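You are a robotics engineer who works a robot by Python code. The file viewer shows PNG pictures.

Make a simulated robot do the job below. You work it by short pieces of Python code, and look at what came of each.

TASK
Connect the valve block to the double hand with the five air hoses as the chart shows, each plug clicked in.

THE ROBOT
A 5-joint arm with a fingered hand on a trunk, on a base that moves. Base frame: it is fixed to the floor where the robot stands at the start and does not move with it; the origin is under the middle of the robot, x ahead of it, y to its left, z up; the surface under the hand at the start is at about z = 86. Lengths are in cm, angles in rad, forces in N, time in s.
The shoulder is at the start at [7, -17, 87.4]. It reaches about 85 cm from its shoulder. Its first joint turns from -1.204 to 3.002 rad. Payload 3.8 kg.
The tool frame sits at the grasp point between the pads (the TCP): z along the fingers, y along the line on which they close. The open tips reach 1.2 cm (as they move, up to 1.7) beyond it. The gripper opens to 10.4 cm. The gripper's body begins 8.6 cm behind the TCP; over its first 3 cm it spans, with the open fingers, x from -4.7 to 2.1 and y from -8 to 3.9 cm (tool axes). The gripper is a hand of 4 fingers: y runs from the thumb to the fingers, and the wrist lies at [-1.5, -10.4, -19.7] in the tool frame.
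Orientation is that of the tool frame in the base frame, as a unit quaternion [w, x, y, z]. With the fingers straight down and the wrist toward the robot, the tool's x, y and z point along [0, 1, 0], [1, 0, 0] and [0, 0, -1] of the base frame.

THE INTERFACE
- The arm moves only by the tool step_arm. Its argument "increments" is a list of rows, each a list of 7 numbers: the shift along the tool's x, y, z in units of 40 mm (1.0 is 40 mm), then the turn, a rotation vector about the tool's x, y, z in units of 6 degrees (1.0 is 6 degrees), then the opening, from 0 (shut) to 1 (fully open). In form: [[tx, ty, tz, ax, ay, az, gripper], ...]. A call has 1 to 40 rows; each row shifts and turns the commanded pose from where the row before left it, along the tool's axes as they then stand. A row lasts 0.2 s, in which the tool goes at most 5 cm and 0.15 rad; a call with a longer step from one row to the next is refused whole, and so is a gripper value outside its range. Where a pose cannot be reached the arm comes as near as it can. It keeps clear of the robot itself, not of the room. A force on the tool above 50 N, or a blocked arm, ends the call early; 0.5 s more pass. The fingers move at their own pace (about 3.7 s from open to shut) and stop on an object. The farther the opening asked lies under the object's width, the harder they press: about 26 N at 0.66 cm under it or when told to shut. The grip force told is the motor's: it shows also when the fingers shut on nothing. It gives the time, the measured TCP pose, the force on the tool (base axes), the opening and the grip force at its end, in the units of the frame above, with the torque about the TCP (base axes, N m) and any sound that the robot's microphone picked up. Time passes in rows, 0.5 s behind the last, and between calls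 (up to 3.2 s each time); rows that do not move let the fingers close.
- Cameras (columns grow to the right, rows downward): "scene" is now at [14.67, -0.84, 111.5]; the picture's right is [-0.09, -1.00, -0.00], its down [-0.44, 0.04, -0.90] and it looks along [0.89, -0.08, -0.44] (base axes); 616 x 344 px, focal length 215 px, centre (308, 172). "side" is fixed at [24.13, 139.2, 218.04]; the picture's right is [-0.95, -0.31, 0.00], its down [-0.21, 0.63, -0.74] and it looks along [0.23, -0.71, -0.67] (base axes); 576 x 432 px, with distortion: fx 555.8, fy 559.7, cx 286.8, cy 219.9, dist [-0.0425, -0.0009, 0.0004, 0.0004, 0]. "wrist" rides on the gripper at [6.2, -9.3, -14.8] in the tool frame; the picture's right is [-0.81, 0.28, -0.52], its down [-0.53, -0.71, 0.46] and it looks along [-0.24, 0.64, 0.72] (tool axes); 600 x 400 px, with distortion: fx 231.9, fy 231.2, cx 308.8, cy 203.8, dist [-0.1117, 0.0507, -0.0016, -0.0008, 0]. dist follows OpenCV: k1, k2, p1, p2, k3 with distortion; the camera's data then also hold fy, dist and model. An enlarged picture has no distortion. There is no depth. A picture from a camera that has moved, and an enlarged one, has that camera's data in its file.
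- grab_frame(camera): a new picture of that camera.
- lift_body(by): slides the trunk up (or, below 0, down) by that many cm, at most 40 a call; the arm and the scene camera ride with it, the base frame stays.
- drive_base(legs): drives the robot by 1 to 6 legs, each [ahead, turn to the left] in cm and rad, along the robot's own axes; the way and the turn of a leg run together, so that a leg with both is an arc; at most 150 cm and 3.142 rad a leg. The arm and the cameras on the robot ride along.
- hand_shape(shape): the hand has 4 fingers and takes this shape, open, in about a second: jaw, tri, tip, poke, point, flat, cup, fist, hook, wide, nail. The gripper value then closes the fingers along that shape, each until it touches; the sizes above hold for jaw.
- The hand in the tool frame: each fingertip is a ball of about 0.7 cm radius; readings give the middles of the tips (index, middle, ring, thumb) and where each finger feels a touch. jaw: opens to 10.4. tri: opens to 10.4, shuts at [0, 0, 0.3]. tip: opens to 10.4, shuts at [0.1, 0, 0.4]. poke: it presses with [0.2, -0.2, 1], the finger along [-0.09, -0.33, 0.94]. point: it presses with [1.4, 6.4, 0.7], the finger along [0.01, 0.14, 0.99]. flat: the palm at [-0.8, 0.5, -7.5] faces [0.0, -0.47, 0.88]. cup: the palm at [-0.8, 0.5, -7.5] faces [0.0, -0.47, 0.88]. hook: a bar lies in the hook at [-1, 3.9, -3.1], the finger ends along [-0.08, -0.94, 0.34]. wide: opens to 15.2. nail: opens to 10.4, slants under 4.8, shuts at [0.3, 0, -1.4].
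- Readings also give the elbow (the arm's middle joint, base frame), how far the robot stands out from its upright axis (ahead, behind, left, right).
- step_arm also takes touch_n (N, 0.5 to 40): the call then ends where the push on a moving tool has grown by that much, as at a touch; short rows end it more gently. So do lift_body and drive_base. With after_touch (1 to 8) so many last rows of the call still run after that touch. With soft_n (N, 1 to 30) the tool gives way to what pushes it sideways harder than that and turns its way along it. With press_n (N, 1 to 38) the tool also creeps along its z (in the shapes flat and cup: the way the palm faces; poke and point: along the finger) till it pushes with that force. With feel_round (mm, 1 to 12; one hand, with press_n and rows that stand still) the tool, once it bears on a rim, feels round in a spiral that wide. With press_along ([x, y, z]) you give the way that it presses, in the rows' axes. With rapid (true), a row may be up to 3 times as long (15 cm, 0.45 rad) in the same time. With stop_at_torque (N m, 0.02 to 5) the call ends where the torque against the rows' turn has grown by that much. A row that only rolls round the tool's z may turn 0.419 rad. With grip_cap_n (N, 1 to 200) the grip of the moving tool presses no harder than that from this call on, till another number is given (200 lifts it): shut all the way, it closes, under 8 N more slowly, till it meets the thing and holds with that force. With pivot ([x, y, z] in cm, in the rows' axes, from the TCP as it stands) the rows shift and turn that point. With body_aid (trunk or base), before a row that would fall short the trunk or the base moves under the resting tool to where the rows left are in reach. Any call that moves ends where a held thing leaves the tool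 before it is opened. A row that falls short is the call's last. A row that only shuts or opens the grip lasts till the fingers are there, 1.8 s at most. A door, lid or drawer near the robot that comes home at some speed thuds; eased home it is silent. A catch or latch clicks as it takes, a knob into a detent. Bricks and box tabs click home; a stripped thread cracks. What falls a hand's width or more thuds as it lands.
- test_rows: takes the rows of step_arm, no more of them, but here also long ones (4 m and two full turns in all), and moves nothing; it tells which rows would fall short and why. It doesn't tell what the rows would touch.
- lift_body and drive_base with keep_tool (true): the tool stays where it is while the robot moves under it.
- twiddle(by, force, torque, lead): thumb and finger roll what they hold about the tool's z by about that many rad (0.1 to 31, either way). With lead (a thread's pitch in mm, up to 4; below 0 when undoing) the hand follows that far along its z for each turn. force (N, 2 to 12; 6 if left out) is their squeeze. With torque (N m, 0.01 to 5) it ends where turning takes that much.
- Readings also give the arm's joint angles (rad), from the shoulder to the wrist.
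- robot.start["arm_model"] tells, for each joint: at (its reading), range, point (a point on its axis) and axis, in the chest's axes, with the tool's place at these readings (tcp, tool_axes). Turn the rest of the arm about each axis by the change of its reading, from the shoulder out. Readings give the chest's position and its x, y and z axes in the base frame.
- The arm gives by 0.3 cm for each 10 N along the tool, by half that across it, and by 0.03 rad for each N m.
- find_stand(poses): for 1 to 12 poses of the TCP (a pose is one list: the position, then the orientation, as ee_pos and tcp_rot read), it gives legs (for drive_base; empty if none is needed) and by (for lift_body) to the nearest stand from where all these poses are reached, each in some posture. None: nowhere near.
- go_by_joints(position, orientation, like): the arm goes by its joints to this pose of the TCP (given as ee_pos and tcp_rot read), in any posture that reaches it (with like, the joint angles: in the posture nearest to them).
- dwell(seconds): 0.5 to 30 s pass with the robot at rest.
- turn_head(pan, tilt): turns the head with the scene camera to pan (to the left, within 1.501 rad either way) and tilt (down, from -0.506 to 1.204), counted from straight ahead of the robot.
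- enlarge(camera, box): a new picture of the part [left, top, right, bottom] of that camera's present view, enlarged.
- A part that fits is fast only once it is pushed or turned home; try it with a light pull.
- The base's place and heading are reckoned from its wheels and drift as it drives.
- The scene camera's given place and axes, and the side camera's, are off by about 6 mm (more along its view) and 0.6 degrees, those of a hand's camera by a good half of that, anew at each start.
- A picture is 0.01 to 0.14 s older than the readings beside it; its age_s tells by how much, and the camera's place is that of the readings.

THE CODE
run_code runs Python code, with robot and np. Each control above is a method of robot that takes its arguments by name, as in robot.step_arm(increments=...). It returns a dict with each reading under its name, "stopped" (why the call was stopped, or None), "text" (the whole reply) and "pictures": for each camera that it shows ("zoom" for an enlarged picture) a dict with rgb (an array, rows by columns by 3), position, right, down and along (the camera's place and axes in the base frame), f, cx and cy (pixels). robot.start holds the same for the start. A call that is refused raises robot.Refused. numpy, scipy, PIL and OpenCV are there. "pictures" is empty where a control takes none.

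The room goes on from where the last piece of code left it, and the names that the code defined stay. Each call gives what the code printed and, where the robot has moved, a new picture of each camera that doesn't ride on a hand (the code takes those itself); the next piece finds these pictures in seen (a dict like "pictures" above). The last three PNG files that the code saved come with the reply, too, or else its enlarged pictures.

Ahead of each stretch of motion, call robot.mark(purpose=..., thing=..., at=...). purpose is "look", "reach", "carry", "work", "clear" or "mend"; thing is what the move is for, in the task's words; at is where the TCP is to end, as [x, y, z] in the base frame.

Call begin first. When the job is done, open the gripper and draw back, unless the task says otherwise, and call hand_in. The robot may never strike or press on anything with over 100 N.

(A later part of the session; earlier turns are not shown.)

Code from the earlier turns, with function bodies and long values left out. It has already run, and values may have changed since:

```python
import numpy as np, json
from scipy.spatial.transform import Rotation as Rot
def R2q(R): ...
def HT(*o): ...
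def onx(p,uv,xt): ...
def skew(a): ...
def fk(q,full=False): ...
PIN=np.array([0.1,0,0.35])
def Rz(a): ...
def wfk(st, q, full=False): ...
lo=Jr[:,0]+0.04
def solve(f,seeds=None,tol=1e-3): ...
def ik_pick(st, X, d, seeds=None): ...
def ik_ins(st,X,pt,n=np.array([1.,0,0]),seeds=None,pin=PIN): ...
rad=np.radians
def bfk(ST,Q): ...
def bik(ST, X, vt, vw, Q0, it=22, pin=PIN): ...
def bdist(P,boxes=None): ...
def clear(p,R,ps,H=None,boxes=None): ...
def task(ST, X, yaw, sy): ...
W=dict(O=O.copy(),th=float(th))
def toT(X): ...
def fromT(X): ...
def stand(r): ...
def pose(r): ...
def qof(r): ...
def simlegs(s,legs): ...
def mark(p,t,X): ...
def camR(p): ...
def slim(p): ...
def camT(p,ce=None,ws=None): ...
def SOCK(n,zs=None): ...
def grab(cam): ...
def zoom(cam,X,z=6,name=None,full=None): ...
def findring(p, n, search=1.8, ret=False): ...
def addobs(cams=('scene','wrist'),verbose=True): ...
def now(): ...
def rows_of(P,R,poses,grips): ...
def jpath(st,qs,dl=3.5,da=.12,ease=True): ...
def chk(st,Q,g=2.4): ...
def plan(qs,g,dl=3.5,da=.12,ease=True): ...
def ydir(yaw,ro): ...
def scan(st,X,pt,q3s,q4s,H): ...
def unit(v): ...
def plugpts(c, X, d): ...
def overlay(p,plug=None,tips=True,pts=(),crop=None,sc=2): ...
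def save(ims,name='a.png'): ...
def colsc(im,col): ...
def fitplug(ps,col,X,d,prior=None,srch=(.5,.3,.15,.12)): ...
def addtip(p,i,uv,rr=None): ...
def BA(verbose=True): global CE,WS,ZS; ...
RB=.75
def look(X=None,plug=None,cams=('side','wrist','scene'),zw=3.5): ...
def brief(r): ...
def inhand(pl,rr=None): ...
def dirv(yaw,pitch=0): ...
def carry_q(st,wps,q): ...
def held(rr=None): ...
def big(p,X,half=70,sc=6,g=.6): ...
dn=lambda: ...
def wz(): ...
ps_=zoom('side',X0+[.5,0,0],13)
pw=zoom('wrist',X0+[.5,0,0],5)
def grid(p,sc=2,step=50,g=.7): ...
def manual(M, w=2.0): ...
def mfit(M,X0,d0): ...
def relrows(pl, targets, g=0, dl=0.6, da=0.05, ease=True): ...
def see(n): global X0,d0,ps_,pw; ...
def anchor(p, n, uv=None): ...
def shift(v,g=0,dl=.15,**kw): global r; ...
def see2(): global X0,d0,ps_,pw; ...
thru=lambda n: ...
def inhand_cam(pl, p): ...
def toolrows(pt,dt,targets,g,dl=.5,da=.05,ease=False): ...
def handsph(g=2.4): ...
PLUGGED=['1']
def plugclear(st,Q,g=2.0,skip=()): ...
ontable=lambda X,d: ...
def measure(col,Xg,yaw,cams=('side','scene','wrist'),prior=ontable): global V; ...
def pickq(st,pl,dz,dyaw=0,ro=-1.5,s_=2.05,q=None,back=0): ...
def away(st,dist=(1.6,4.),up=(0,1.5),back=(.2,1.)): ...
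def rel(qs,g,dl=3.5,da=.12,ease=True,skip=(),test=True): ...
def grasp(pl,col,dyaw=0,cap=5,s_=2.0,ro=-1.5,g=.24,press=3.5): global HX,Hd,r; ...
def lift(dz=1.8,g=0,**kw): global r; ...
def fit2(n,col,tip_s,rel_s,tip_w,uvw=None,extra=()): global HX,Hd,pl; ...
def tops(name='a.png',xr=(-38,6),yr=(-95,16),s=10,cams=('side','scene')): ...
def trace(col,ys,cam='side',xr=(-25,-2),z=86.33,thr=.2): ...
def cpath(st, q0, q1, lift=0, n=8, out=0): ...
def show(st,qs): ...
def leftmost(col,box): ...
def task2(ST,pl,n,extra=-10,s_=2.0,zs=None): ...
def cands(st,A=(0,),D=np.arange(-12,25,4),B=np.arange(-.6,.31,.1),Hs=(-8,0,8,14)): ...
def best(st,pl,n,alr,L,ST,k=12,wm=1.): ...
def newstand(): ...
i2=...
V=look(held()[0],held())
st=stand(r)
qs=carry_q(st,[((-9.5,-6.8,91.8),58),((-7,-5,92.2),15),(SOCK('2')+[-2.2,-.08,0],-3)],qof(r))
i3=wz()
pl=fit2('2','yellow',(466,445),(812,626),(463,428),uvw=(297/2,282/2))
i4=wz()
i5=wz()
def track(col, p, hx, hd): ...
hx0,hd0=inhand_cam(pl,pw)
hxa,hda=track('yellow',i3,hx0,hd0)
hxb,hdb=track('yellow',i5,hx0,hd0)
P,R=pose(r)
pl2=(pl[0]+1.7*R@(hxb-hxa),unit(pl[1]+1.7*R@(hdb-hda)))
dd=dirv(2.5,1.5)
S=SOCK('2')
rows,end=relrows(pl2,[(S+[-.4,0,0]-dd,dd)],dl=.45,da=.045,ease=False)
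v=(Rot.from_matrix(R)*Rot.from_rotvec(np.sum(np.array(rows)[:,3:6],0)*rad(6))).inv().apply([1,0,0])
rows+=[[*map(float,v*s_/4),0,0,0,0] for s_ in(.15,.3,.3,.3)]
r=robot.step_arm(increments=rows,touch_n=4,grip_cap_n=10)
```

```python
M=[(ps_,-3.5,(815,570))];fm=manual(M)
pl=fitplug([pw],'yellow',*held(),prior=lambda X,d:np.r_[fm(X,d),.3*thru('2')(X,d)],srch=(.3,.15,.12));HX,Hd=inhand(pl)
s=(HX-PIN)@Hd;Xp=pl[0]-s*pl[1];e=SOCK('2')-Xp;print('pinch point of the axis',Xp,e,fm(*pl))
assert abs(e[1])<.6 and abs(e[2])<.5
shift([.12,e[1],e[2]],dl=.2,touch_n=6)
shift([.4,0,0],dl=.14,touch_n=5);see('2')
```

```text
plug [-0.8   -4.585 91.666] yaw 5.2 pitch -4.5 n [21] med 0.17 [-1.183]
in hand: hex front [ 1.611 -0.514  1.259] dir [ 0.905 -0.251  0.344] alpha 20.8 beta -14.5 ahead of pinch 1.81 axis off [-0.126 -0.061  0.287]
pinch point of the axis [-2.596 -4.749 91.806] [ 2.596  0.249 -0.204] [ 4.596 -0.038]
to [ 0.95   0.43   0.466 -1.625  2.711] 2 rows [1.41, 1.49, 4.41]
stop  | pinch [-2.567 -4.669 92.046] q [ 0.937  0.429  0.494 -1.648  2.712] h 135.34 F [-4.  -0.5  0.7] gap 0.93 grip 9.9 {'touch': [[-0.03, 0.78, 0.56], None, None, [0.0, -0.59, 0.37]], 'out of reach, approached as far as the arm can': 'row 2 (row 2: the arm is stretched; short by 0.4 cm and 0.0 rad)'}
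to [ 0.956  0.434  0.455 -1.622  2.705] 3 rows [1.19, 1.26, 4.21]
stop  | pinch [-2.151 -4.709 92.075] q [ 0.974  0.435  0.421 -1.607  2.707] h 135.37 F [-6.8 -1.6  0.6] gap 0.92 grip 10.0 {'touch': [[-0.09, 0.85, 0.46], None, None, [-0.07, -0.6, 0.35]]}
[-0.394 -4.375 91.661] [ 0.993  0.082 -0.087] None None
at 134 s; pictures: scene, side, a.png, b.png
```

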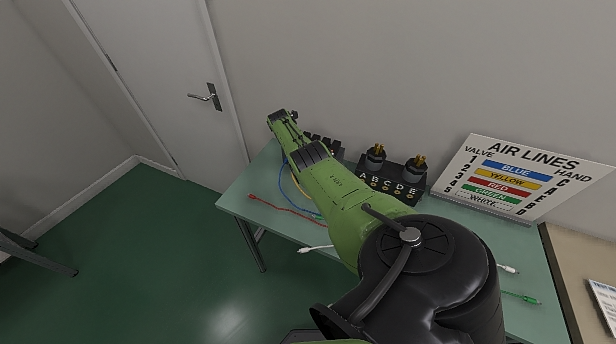

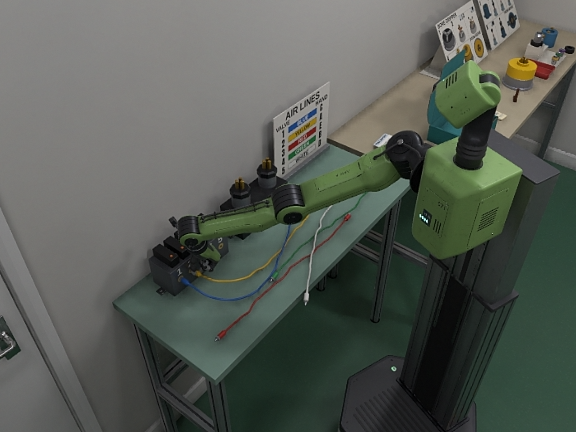

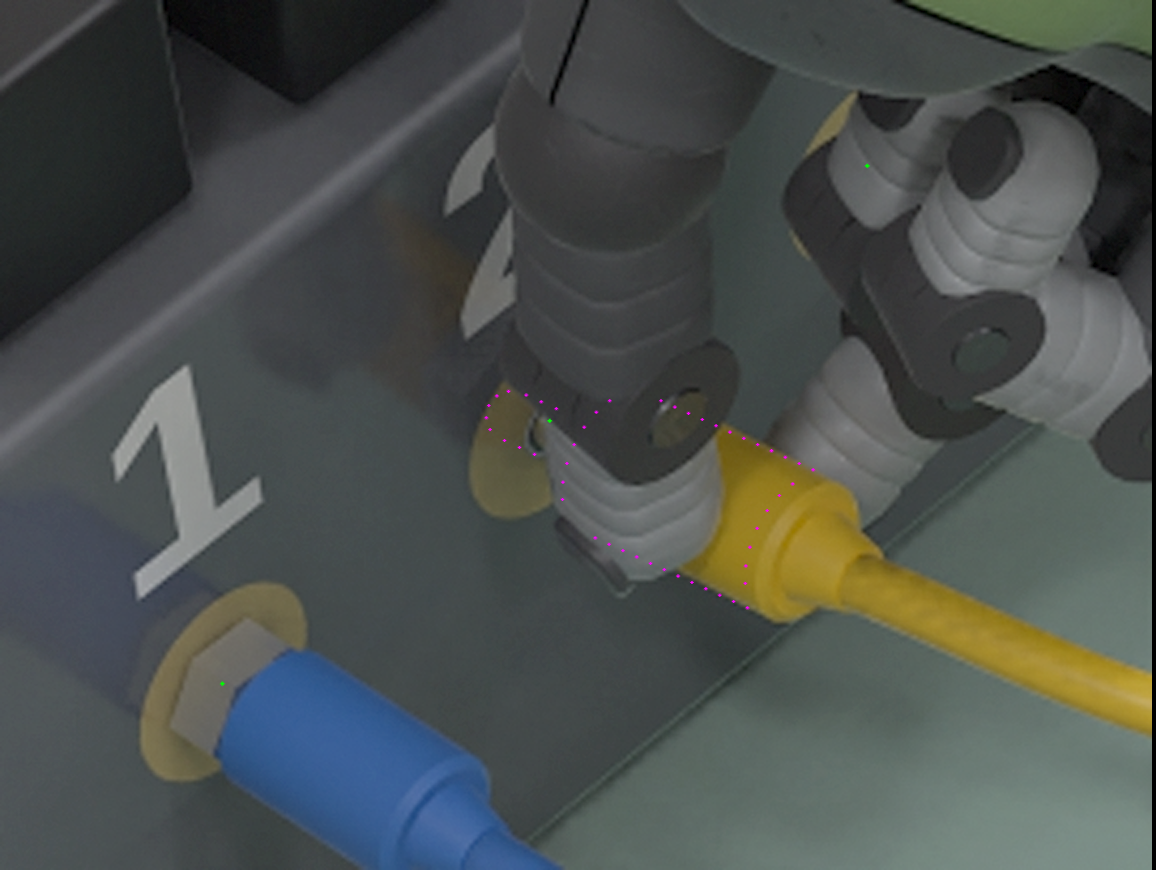

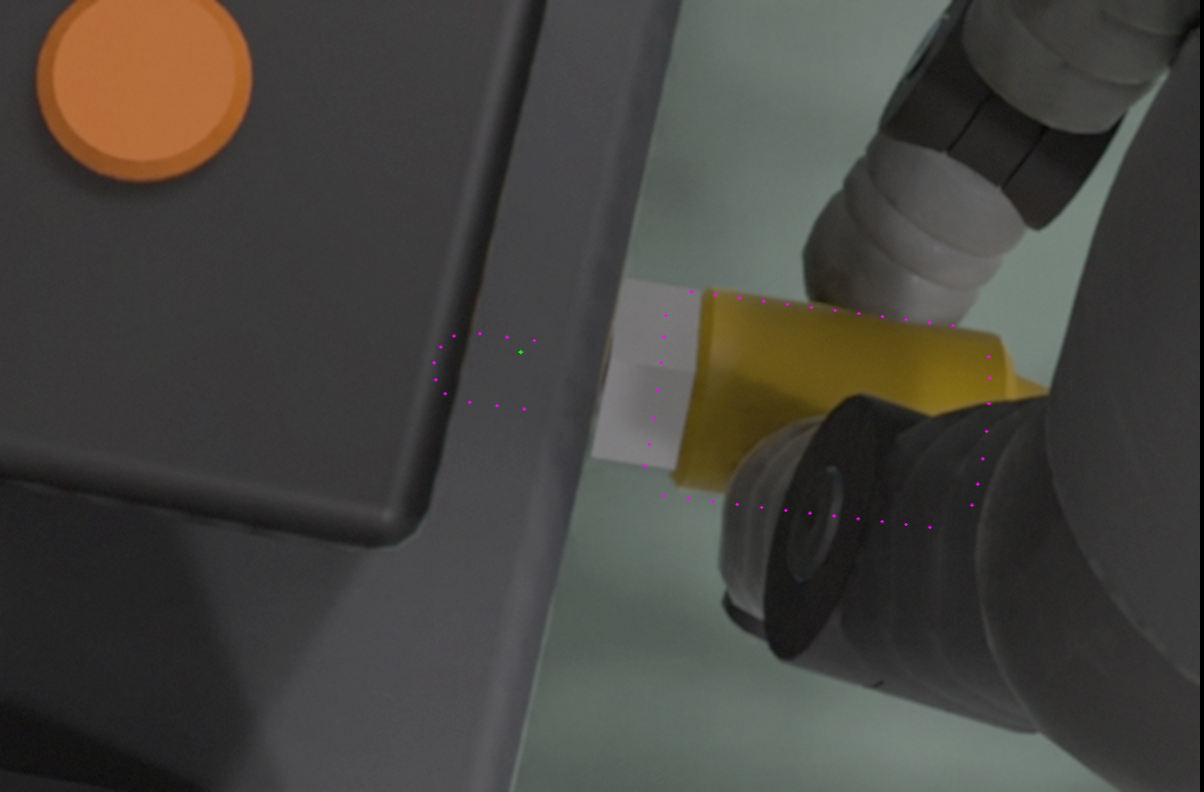

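```python
r=robot.lift_body(by=-.3);brief(r)
see('2')
def side_rel(col,n,X,d):
    # plug pose through the socket, from the side and wrist pictures
    return fitplug([pw,ps_],col,X,d,prior=lambda X,d:.5*thru(n)(X,d),srch=(.3,.2,.12))
pl=side_rel('yellow','2',SOCK('2')+[-.55,0,0],dirv(4,-2));inhand(pl);
```

```text
stop  | pinch [-2.415 -4.77  91.796] q [ 0.976  0.433  0.408 -1.593  2.707] h 135.38 F [-5.5 -0.4  2. ] gap 0.9 grip 10.5 {'touch': [[-0.09, 0.93, 0.5], None, None, [0.03, -0.59, 0.44]]}
[-0.657 -4.431 91.386] [ 0.993  0.085 -0.084] None None
plug [-0.541 -4.506 91.618] yaw 2.4 pitch 0.1 n [21, 15] med 0.23 [-2.079 -0.685]
in hand: hex front [ 1.776 -0.56   1.05 ] dir [ 0.935 -0.247  0.253] alpha 15.1 beta -14.3 ahead of pinch 1.88 axis off [-0.085 -0.095  0.224]
at 135 s; pictures: scene, side, a.png, b.png
```

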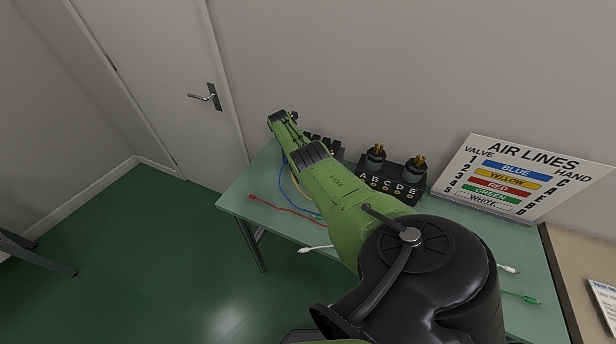

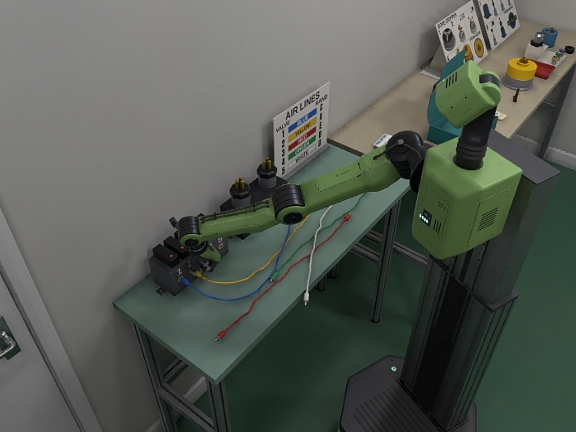

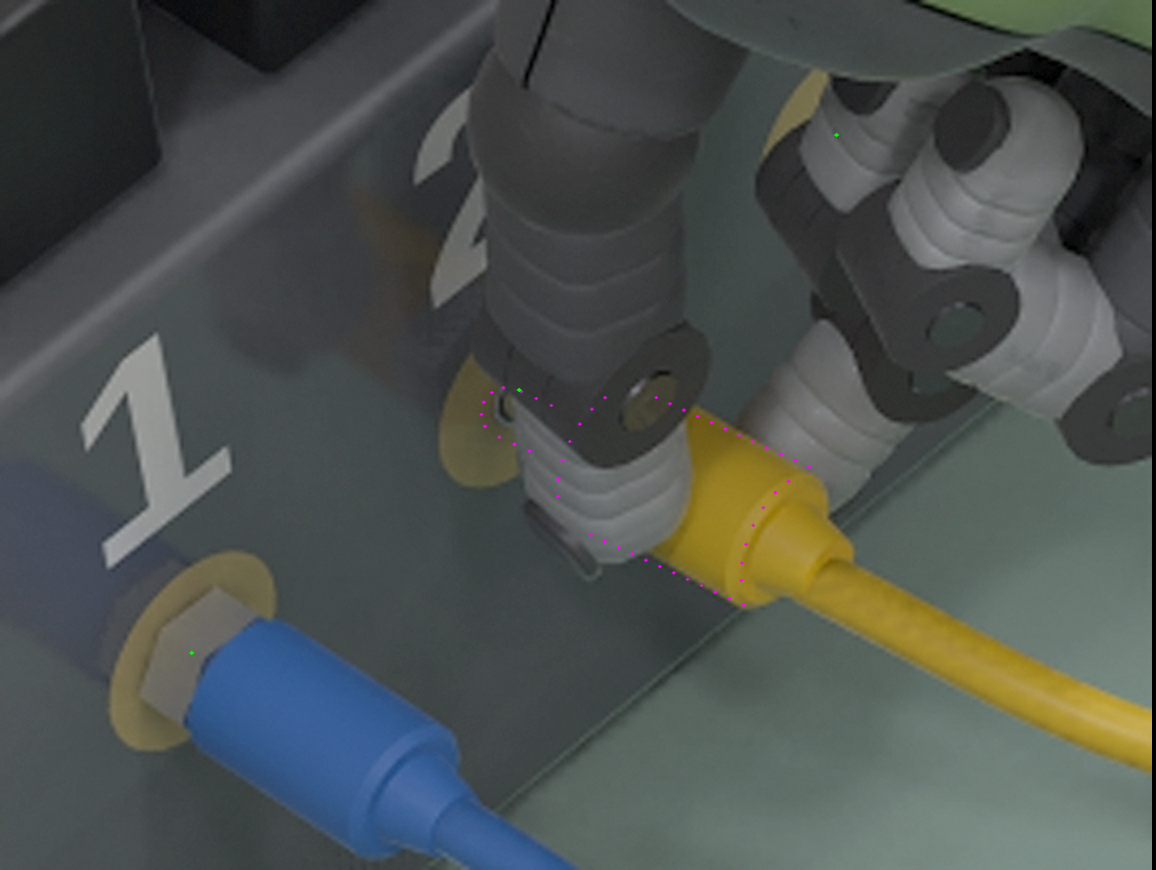

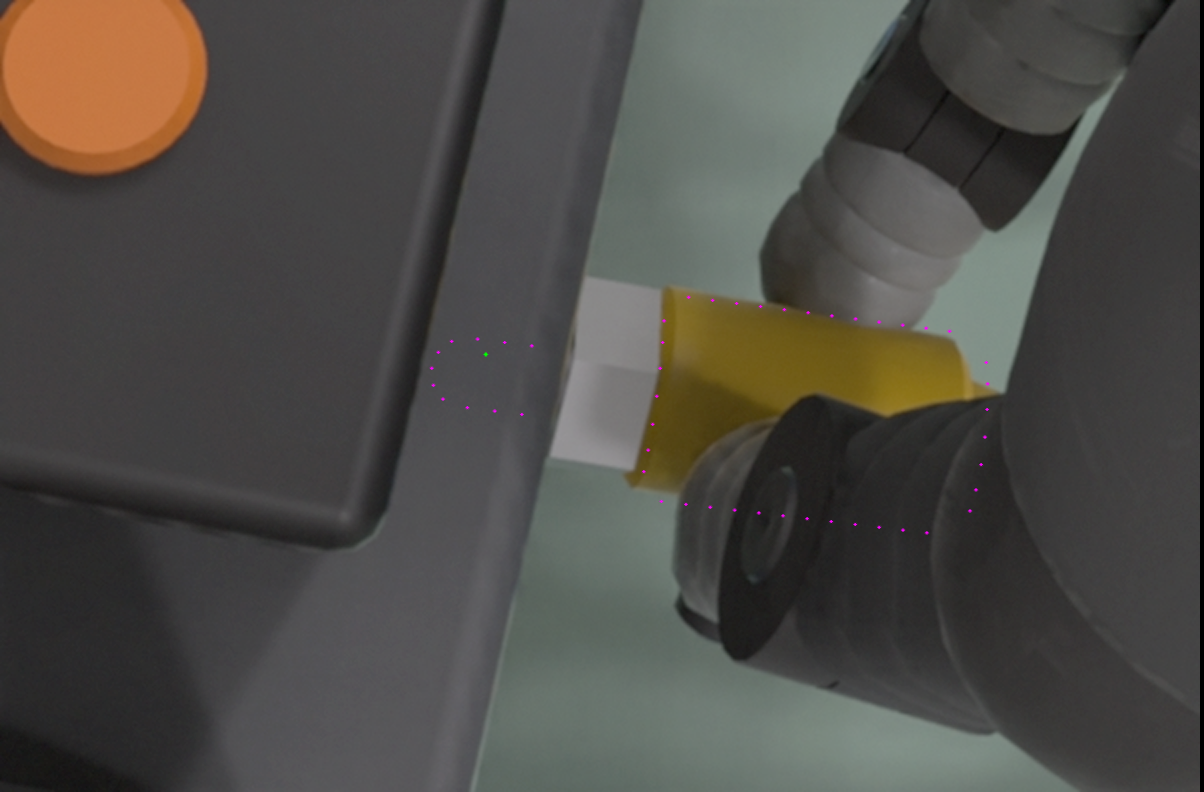

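```python
def behind(n,col,al,sg=1,g=.19,yaw=0,auto=True):
    global r,HX,Hd,pl
    mark('work',col+' air hose plug into '+('valve ' if n in '12345' else 'hand socket ')+n,SOCK(n)+[-3.6,0,0])
    r=robot.step_arm(increments=[[0]*6+[g]]);brief(r)
    see2();S=SOCK(n);X0_,d0_=S+[-.5,0,0],dirv(2*sg,3.5)
    pl=(X0_,d0_)
    if auto:
        pl=fitplug([pw,ps_],col,X0_,d0_,prior=lambda X,d:np.r_[.5*thru(n)(X,d),(d-d0_)/.05],srch=(.3,.2,.12))
        assert np.linalg.norm(pl[0]-X0_)<.25 and pl[1]@d0_>.994
    a=rad(al);dt=np.array([sg*np.cos(a),0,np.sin(a)]);wt=np.array([-sg*np.sin(a),0,np.cos(a)]);pt=np.array([.08,-.1,.4])-.1*wt
    X,d=pl;rows,end=toolrows(pt,dt,[(X-3.85*d,dirv(yaw))],g,dl=.7,da=.07)
    t=robot.test_rows(increments=rows)['text'].split('\n')[0];print(t)
    r=robot.step_arm(increments=rows,touch_n=5);brief(r);assert not r['stopped']
    r=robot.step_arm(increments=[[0]*6+[0]]*2,grip_cap_n=12);brief(r);print(r['fingertips'])
    P,R=pose(r);HX=R.T@(X-P);Hd=R.T@d;see2()
behind('2','yellow',16,yaw=-2)
```

```text
stop  | pinch [-2.155 -4.635 91.746] q [ 0.974  0.433  0.412 -1.593  2.71 ] h 135.28 F [-0.   0.1  0.4] gap 1.87 grip 0.0 {'mean force': [-1.69, 0.38, 0.39]}
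[-0.398 -4.296 91.336] [ 0.993  0.085 -0.084]
plug [-0.581 -4.62  91.416] yaw 4.4 pitch 7.3 n [30, 22] med 0.24 [-2.204 -0.623]
to [ 0.679  0.413  0.925 -1.719  2.685] 6 rows [1.2, 1.29, 4.1]
every row is in reach
stop  | pinch [-4.267 -5.118 90.82 ] q [ 0.674  0.417  0.93  -1.717  2.683] h 135.29 F [ 0.   0.2 -0.8] gap 1.88 grip 0.1 {}
stop  | pinch [-4.293 -5.074 90.82 ] q [ 0.675  0.415  0.929 -1.717  2.683] h 135.28 F [-1.2  0.  -0.8] gap 0.0 grip 6.7 {'mean force': [-0.84, 0.01, 0.0], 'touch': [[0.26, 0.05, 0.39], None, None, [0.23, -0.71, 0.28]]}
[[0.18, 0.34, 0.33], [-0.9, -0.41, -5.44], [-2.49, -0.73, -6.12], [0.03, -1.17, 0.3]]
[-0.581 -4.62  91.416] [0.989 0.077 0.128]
at 142 s; pictures: scene, side, a.png
```

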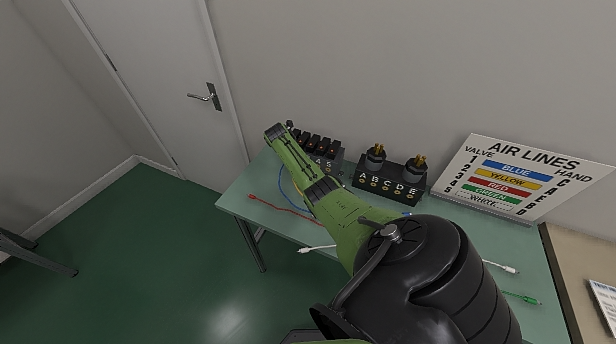

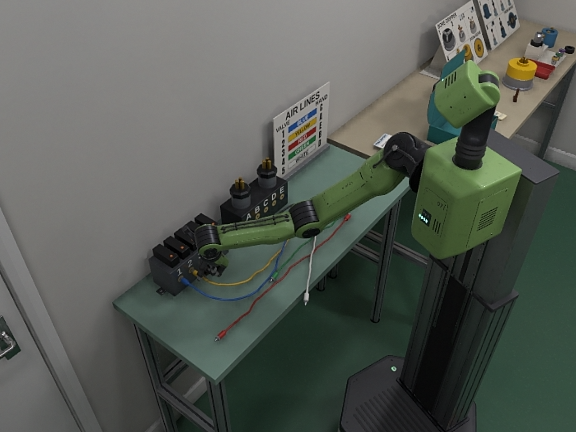

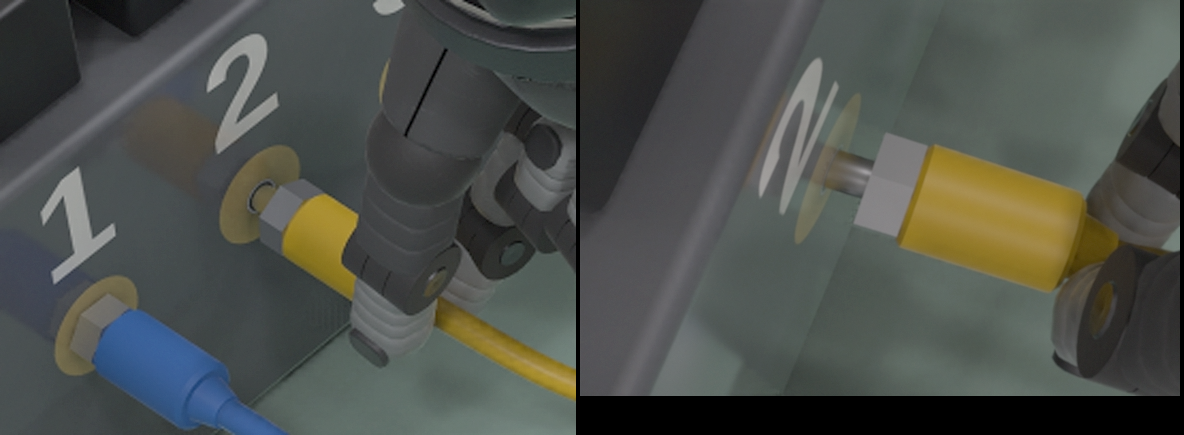

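```python
see2();anchor(ps_,'2')
pl=fitplug([pw,ps_],'yellow',held()[0]-[.15,0,0],held()[1],prior=lambda X,d:.2*thru('2')(X,d),srch=(.3,.2,.12));HX,Hd=inhand(pl)
s=(HX-PIN)@Hd;Xp=pl[0]-s*pl[1];e=SOCK('2')-Xp;print('pinch point of the axis',Xp,e)
save([overlay(p,pl,crop=pl[0]-pl[1]*1.5) for p in(ps_,pw)],'b.png')
assert abs(e[1])<.8 and abs(e[2])<.9 and pl[0][0]>-.95
shift([.5,e[1]*.9,e[2]*.9],dl=.2,touch_n=8,grip_cap_n=20);print(r['fingertips']);see2()
pl=fitplug([pw,ps_],'yellow',SOCK('2')-[.5,0,0],dirv(1),prior=lambda X,d:.2*thru('2')(X,d),srch=(.3,.2,.12));HX,Hd=inhand(pl)
```

```text
[-0.581 -4.62  91.416] [0.989 0.077 0.128]
anchor side [ 0.     0.006 -0.004]
plug [-0.573 -4.712 91.213] yaw 3.5 pitch 7.1 n [31, 11] med 0.12 [ 0.613 -0.131]
in hand: hex front [ 3.702 -0.603  1.236] dir [ 0.969 -0.136  0.206] alpha 12.0 beta -7.8 ahead of pinch 3.76 axis off [-0.037 -0.09   0.113]
pinch point of the axis [-4.292 -4.943 90.749] [4.292 0.443 0.853]
to [ 0.699  0.42   0.911 -1.717  2.673] 5 rows [3.17, 3.42, 6.05]
stop  | pinch [-4.182 -4.769 91.488] q [ 0.7    0.419  0.909 -1.724  2.672] h 135.45 F [-7.8 -2.  -1.8] gap 0.0 grip 20.3 {'touch': [[0.28, 0.12, 0.39], None, None, [0.03, -0.61, 0.36]]}
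[[0.06, 0.57, 0.54], [-0.92, -0.27, -5.88], [-2.56, -0.34, -6.58], [-0.13, -1.1, 0.32]]
[-0.459 -4.4   91.852] [0.991 0.063 0.116]
plug [-0.586 -4.5   91.616] yaw 0.3 pitch -3.4 n [31, 20] med 0.23 [-0.966 -0.258]
in hand: hex front [ 3.537 -0.411  1.369] dir [ 0.941 -0.012  0.339] alpha 19.8 beta -0.7 ahead of pinch 3.58 axis off [ 0.065 -0.366 -0.195]
at 143 s; pictures: scene, side, b.png, a.png
```

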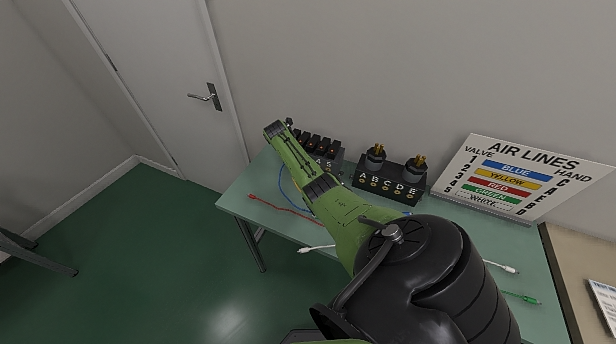

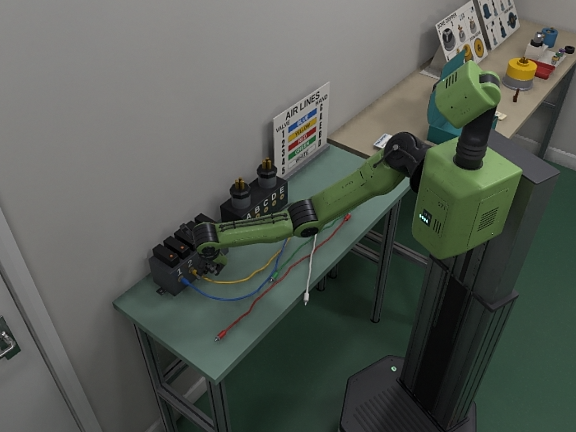

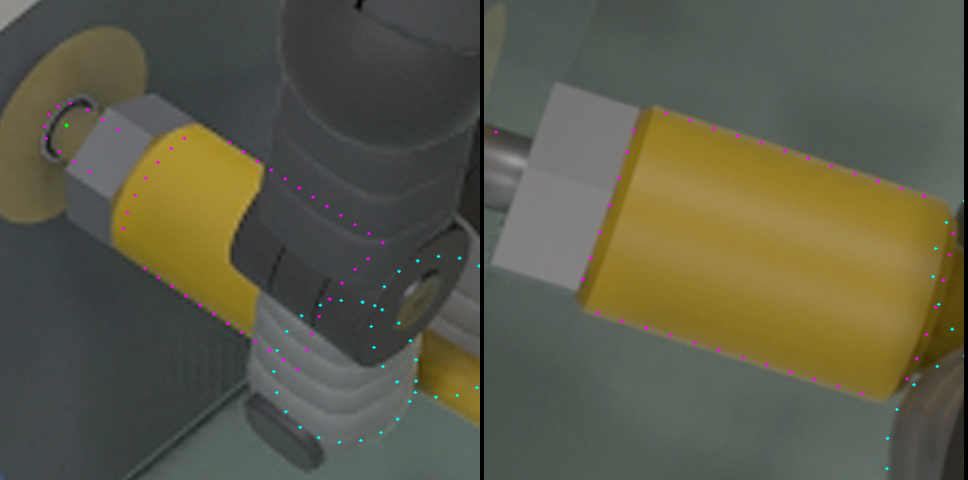

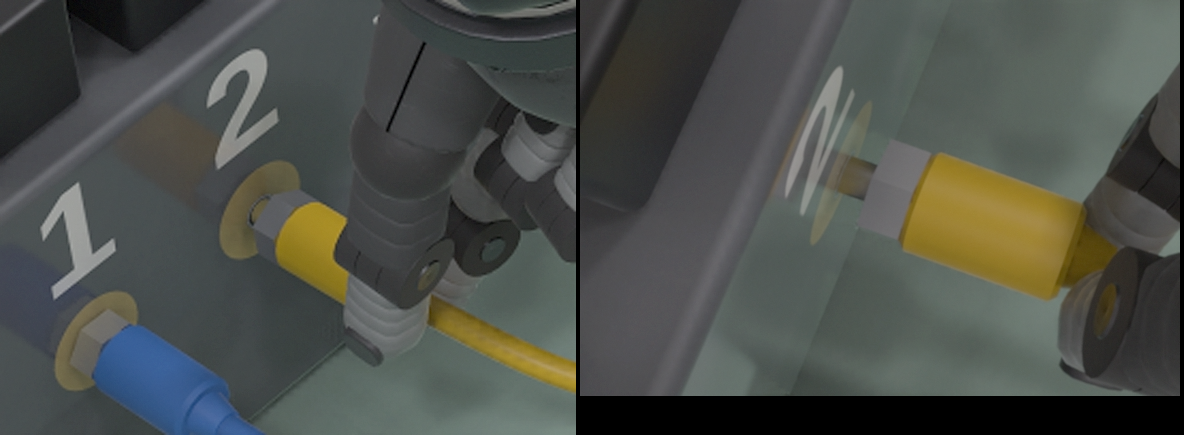

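```python
def Fx(): return float((Rz(W['th']).T@np.array(r['force']))[0])
def home(first,dy=0,dz=0):
    shift([first,dy,dz],dl=.14,touch_n=float(np.clip(26+Fx(),5,26)),grip_cap_n=24)
    if 'heard' not in r and Fx()>-22 and not r['stopped']:
        shift([.45,0,0],dl=.12,touch_n=float(np.clip(28+Fx(),5,26)))
    if 'heard' in r:
        shift([Fx()*.06-.42,0,0],dl=.35,hold=1)
    see2()
home(1.15,0,-.12)
```

```text
to [ 0.732  0.43   0.838 -1.68   2.656] 9 rows [2.23, 2.48, 5.08]
stop  | pinch [-3.424 -4.697 91.427] q [ 0.731  0.424  0.84  -1.688  2.655] h 135.37 F [-17.6  -1.1  -2.4] gap 0.0 grip 23.7 {'touch': [[0.23, 0.2, 0.44], None, None, [0.03, -0.53, 0.32]], 'heard': 'snap'}
to [ 0.69   0.409  0.925 -1.738  2.676] 5 rows [3.23, 3.46, 5.95]
stop  | pinch [-3.636 -4.744 91.509] q [ 0.696  0.421  0.913 -1.719  2.676] h 135.43 F [ 2.8 -0.3 -3.1] gap 0.0 grip 24.2 {'touch': [[0.26, 0.07, 0.4], None, None, [0.3, -0.63, 0.39]]}
[-0.04  -4.486 91.657] [ 0.999  0.003 -0.054]
at 147 s; pictures: scene, side, a.png
```

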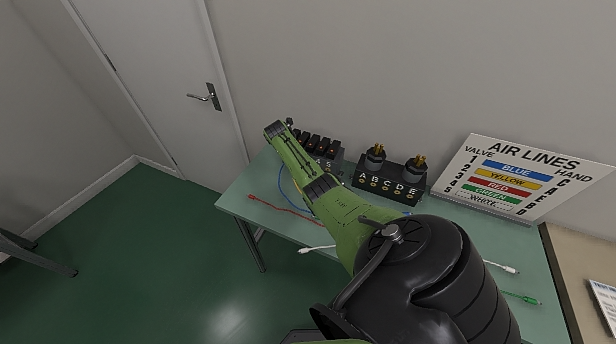

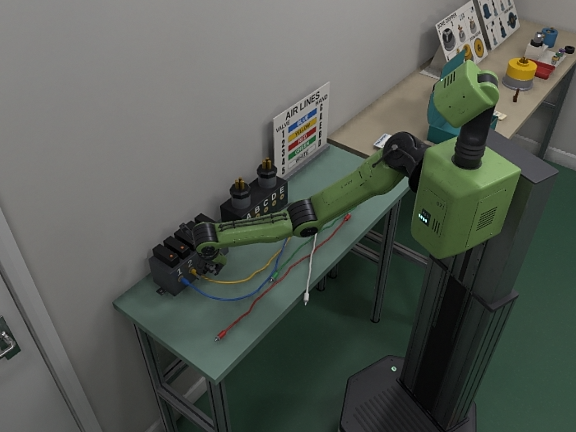

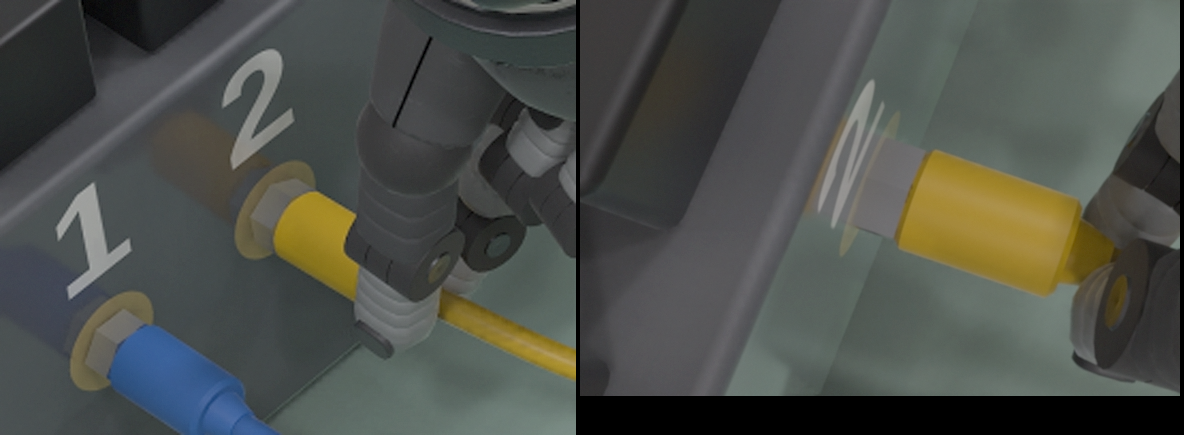

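```python
PLUGGED.append('2')
tops()
save([grid(zoom('side',[-16,-20,87],3.6))],'b.png');save([grid(grab('wrist'))],'c.png')
```

```text
at 147 s; pictures: a.png, b.png, c.png
```

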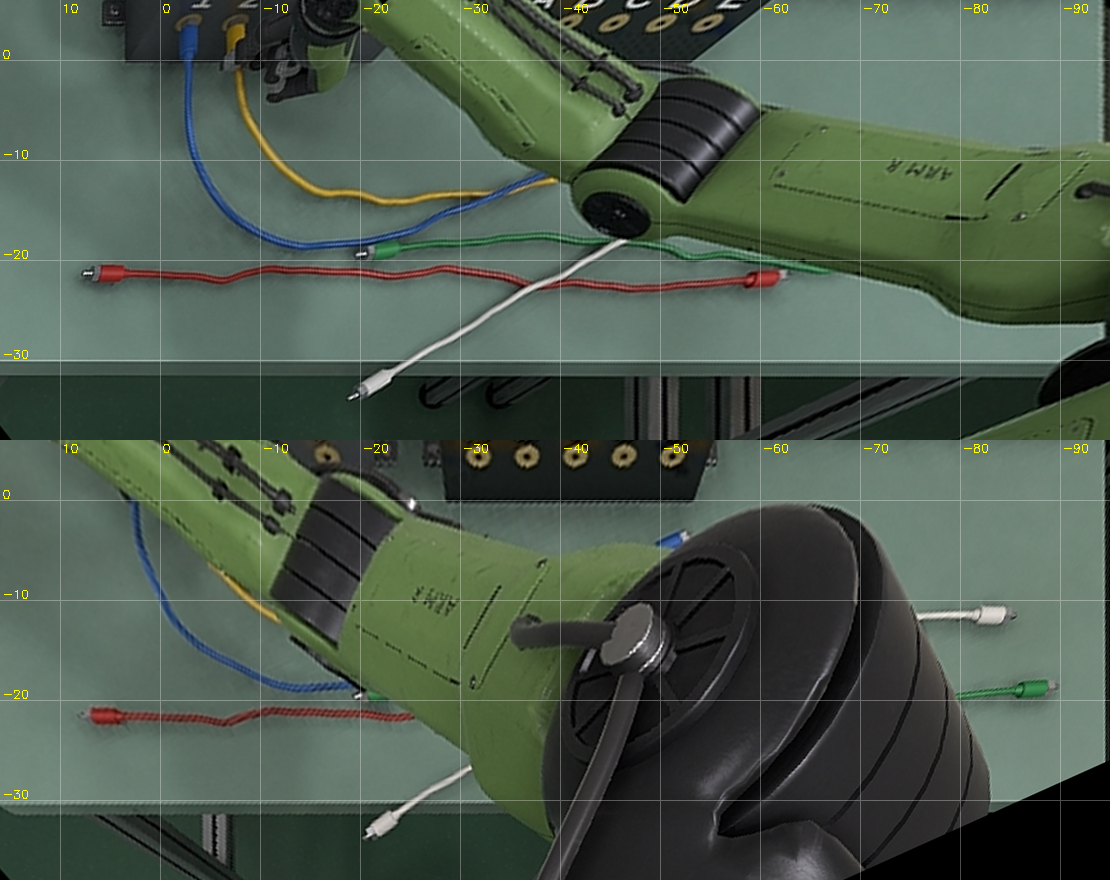

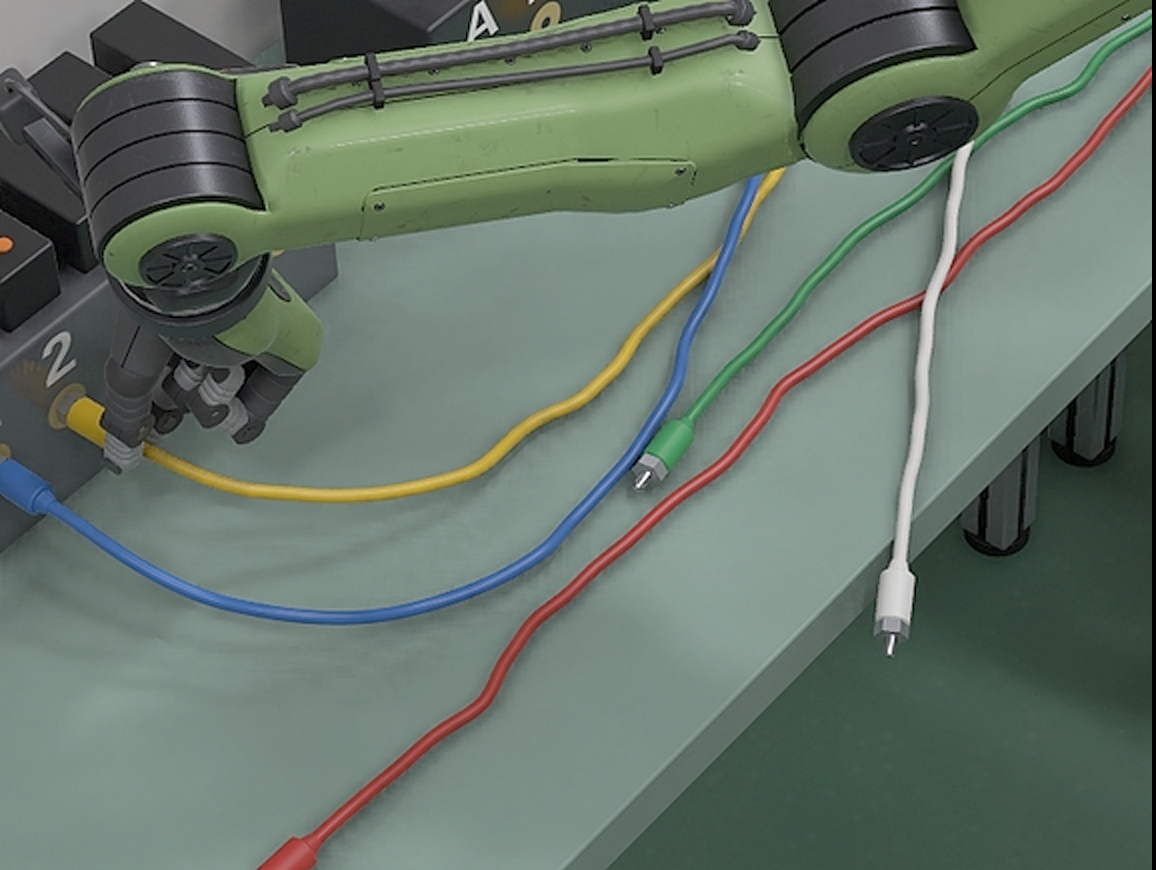

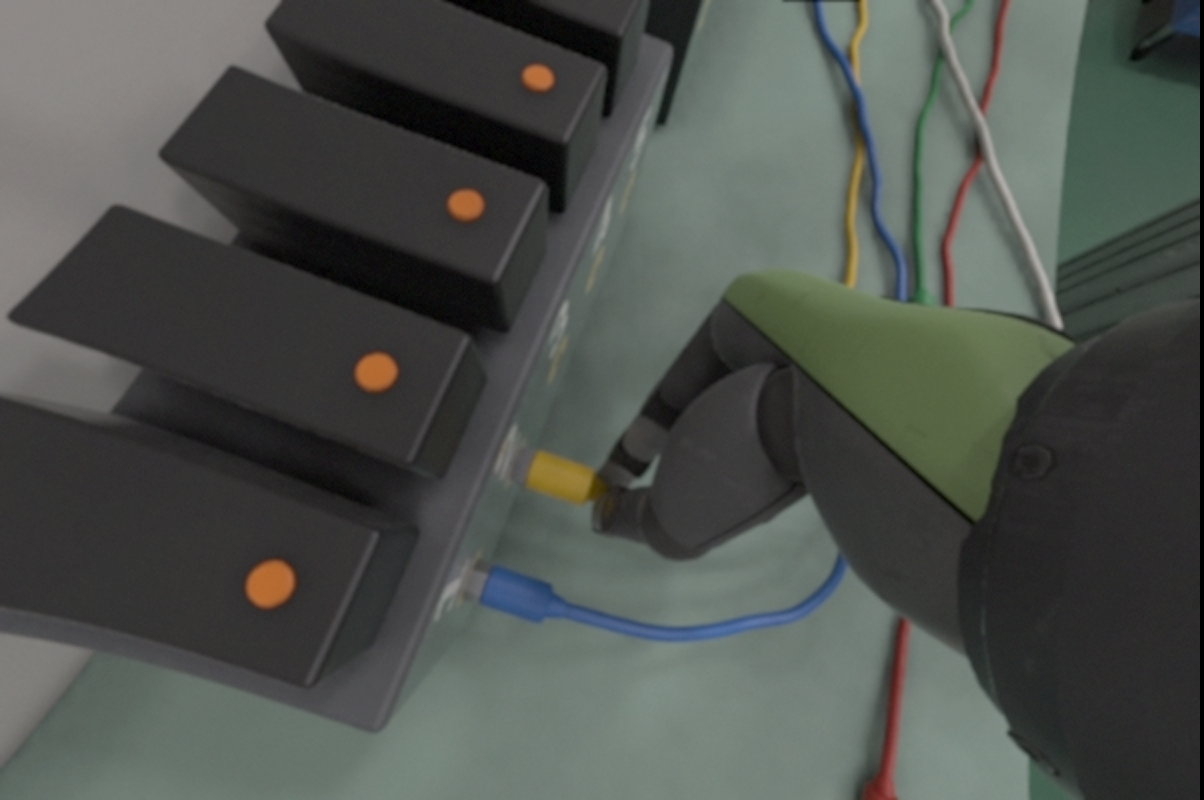

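```python
lo[2]=.6
pg=measure('green',(-19.3,-20.3),97,cams=('side',))
st=stand(r);print(st)
L,ST=cands(st,A=(0,),D=np.arange(-14,11,2),B=np.arange(-.4,.21,.1),Hs=(-8,-4,0,6,12))
best(st,pg,'4',(9,20),L,ST,wm=1.3)
p=zoom('side',[-32,-22,85.3],8);p2=zoom('scene',[-32,-22,85.3],8)
pwh=fitplug([p,p2],'white',[-32.75,-20.6,85.1],dirv(122,-17),srch=(.7,.4,.25,.15));save([overlay(k,pwh,crop=pwh[0]-pwh[1]) for k in(p,p2)],'b.png')
print('white');best(st,pwh,'5',(9,35),L,ST,wm=1.3)
for c_,xr in(('green',(-20,-17)),('blue',(-19,-12)),('red',(-23,-19))):print(c_,trace(c_,range(-20,-32,-1),xr=xr,thr=.25 if c_!='blue' else .2))
```

```text
plug [-19.44  -20.212  86.78 ] yaw 99.4 pitch 0.0 n [28] med 0.07 [-0.951]
[-66.673 -42.256   1.215 135.43 ]
[ 0. -6. -0.  0.] [-68.76 -47.88   1.22 135.43] al 17 roll 22 [-0.3   0.61  1.93 -1.15  1.48] [ 0.69  0.48  0.87 -1.69  2.6 ]
[ 0. -8. -0.  0.] [-69.46 -49.76   1.22 135.43] al 17 roll 24 [-0.22  0.57  1.88 -1.17  1.42] [ 0.77  0.47  0.74 -1.61  2.59]
[ 0.  -4.  -0.1 -4. ] [-68.25 -45.93   1.12 131.43] al 13 roll 23 [-0.19  0.52  2.06 -1.37  1.26] [ 0.75  0.43  0.98 -1.84  2.49]
[ 0.  -6.  -0.1 -4. ] [-69.04 -47.77   1.12 131.43] al 14 roll 25 [-0.13  0.5   2.01 -1.36  1.23] [ 0.79  0.41  0.9  -1.76  2.5 ]
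[ 0.   0.  -0.2 -4. ] [-66.67 -42.26   1.02 131.43] al 16 roll 27 [-0.26  0.47  2.12 -1.29  1.21] [ 0.61  0.36  1.26 -1.88  2.53]
[ 0.  -2.  -0.2 -4. ] [-67.55 -44.05   1.02 131.43] al 17 roll 29 [-0.19  0.44  2.08 -1.29  1.17] [ 0.65  0.35  1.19 -1.81  2.54]
[ 0.  -8.  -0.1 -4. ] [-69.83 -49.6    1.12 131.43] al 15 roll 28 [-0.08  0.47  1.95 -1.34  1.21] [ 0.84  0.4   0.82 -1.68  2.52]
[ 0.  -4.  -0.2 -4. ] [-68.43 -45.84   1.02 131.43] al 18 roll 32 [-0.13  0.41  2.02 -1.28  1.14] [ 0.69  0.33  1.11 -1.74  2.55]
[  0.  -10.   -0.1  -8. ] [-70.62 -51.44   1.12 127.43] al 12 roll 29 [ 0.05  0.46  1.98 -1.52  1.12] [ 0.98  0.4   0.7  -1.71  2.46]
[  0.  -10.   -0.1  -4. ] [-70.62 -51.44   1.12 131.43] al 16 roll 31 [-0.03  0.45  1.89 -1.32  1.19] [ 0.88  0.39  0.73 -1.59  2.54]
[ 0.   4.  -0.3 -4. ] [-64.74 -38.77   0.92 131.43] al 19 roll 32 [-0.31  0.4   2.18 -1.23  1.11] [ 0.5   0.29  1.47 -1.88  2.54]
[ 0.  -6.  -0.2 -8. ] [-69.31 -47.64   1.02 127.43] al 15 roll 31 [-0.01  0.39  2.06 -1.47  1.06] [ 0.82  0.33  1.03 -1.8   2.49]
plug [-32.494 -20.699  84.215] yaw 119.2 pitch -22.2 n [29, 31] med 0.31 [0.065 0.019]
white
green [(-20, None), (-21, None), (-22, -18.92), (-23, -19.0), (-24, -18.82), (-25, -18.45), (-26, -18.45), (-27, -18.05), (-28, -17.95), (-29, -18.25), (-30, -18.25), (-31, -18.17)]
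blue [(-20, -18.0), (-21, -18.02), (-22, -17.75), (-23, -17.5), (-24, -17.22), (-25, -16.95), (-26, -16.57), (-27, -16.0), (-28, -15.4), (-29, -15.0), (-30, -14.65), (-31, -14.4)]
red [(-20, -21.07), (-21, -21.17), (-22, -21.35), (-23, -21.47), (-24, -21.4), (-25, -21.25), (-26, -21.12), (-27, -20.95), (-28, -20.7), (-29, -20.72), (-30, -20.87), (-31, -21.02)]
at 147 s; pictures: a.png, b.png
```

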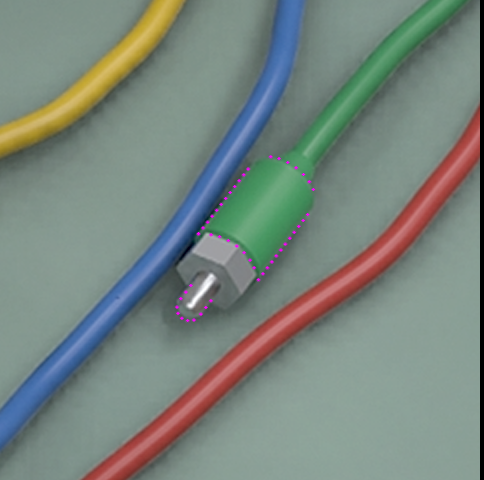

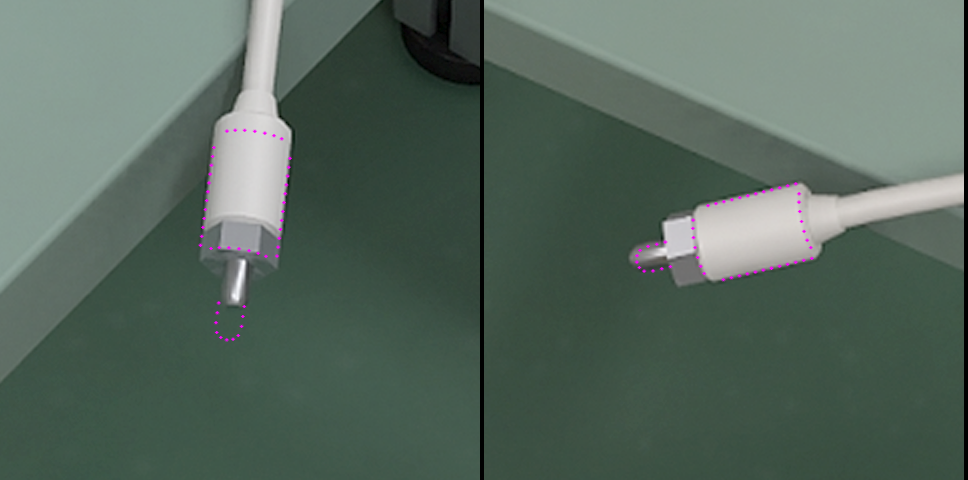

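```python
def plugpts(c,X,d):
    v=c['position']-(X-1.5*d);e1=unit(v-(v@d)*d);e2=np.cross(d,e1);P=[];N=[];K=[]
    dist=np.linalg.norm(v-(v@d)*d)
    for sg in(1,-1):
        n=sg*e2*np.sqrt(1-(RB/dist)**2)+e1*RB/dist
        for s_ in np.linspace(-2.8,-.8,12):P.append(X+s_*d+RB*n);N.append(n);K.append(0)
        for s_,r_ in((-3.55,.35),(-3.75,.3),(-3.9,.3)):P.append(X+s_*d+r_*sg*e2);N.append(sg*e2);K.append(0)
        for s_ in np.linspace(.3,.7,3):P.append(X+s_*d+.25*sg*e2);N.append(sg*e2);K.append(1)
    for a in np.linspace(-.8,.8,7):
        n=e1*np.cos(a)+e2*np.sin(a)
        P.append(X-.6*d+RB*n);N.append(d);K.append(2)
        P.append(X-3.0*d+RB*n);N.append(-d);K.append(3)
    vv=unit(v);dp=unit(d-(d@vv)*vv)
    for a in np.linspace(-1,1,5):
        n=dp*np.cos(a)+e2*np.sin(a);P.append(X+.75*d+.25*n);N.append(n);K.append(1)
    return np.array(P),np.array(N),np.array(K)
RB=.74
st=stand(r);qa=away(st,dist=(1.8,4.),up=(0,.5),back=(.3,2))
mark('clear','yellow air hose',wfk(st,qa[-1])[0])
rows=rel(qa,.2,dl=1.8,ease=False)
r=robot.step_arm(increments=[[0]*6+[.2]]+rows);brief(r)
mark('reach','green air hose plug',pg[0]-2*pg[1])
r=robot.drive_base(legs=[[-6,0]]);brief(r)
newstand();st=stand(r)
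h0=(np.array([-18.15,-28.3,86.8]),dirv(99))
qh=pickq(st,h0,3,s_=0,ro=.5);qg=pickq(st,h0,1.3,s_=0,q=qh,ro=.5);q=pickq(st,pg,.2,q=qg,ro=.5)
qs=cpath(st,qof(r),qh,1.5)+[qg];show(st,qs)
rows=rel(qs,.16,dl=2.8,da=.13)
```

```text
3 rows; clear [3.07, 3.36, 6.39] {'2': 1.03} every row is in reach
stop  | pinch [-5.899 -6.423 95.513] q [ 0.639  0.435  1.161 -1.951  2.67 ] h 135.48 F [-0.5 -0.7  0.2] gap 2.1 grip 0.1 {}
stop  | pinch [ -8.077 -11.628  95.543] q [ 0.637  0.433  1.164 -1.953  2.67 ] h 135.39 F [-0.3 -0.  -0.2] gap 2.1 grip 0.1 {}
cost 20.5 178 ZS 91.57 W [90.849 41.379 -0.343]
stand [-68.909 -47.569   1.217 135.39 ] [('scene', 'ABCDE'), ('wrist', '345')]
  pick [-18.15 -28.3   89.8 ] [-0.274  0.679  2.051 -1.587  1.289] c=0.000 alpha=-4 [3.09, 5.56, 12.72] {}
  pick [-18.15 -28.3   88.1 ] [-0.318  0.681  2.019 -1.474  1.35 ] c=0.000 alpha=-1 [1.38, 3.89, 11.05] {}
  pick [-19.105 -22.235  86.98 ] [-0.343  0.645  1.942 -1.086  1.553] c=0.000 alpha=20 [0.23, 2.72, 8.37] {}
[[-9.3, -13.6, 95.4], [-10.5, -15.7, 95.2], [-11.8, -17.8, 94.8], [-13.1, -19.9, 94.2], [-14.3, -22.0, 93.3], [-15.6, -24.1, 92.3], [-16.9, -26.2, 91.1], [-18.1, -28.3, 89.8], [-18.2, -28.3, 88.1]]
18 rows; clear [1.39, 3.89, 11.05] {} every row is in reach
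at 150 s; pictures: scene, side, 450_zoom.png, 451_zoom.png, 453_zoom.png
```

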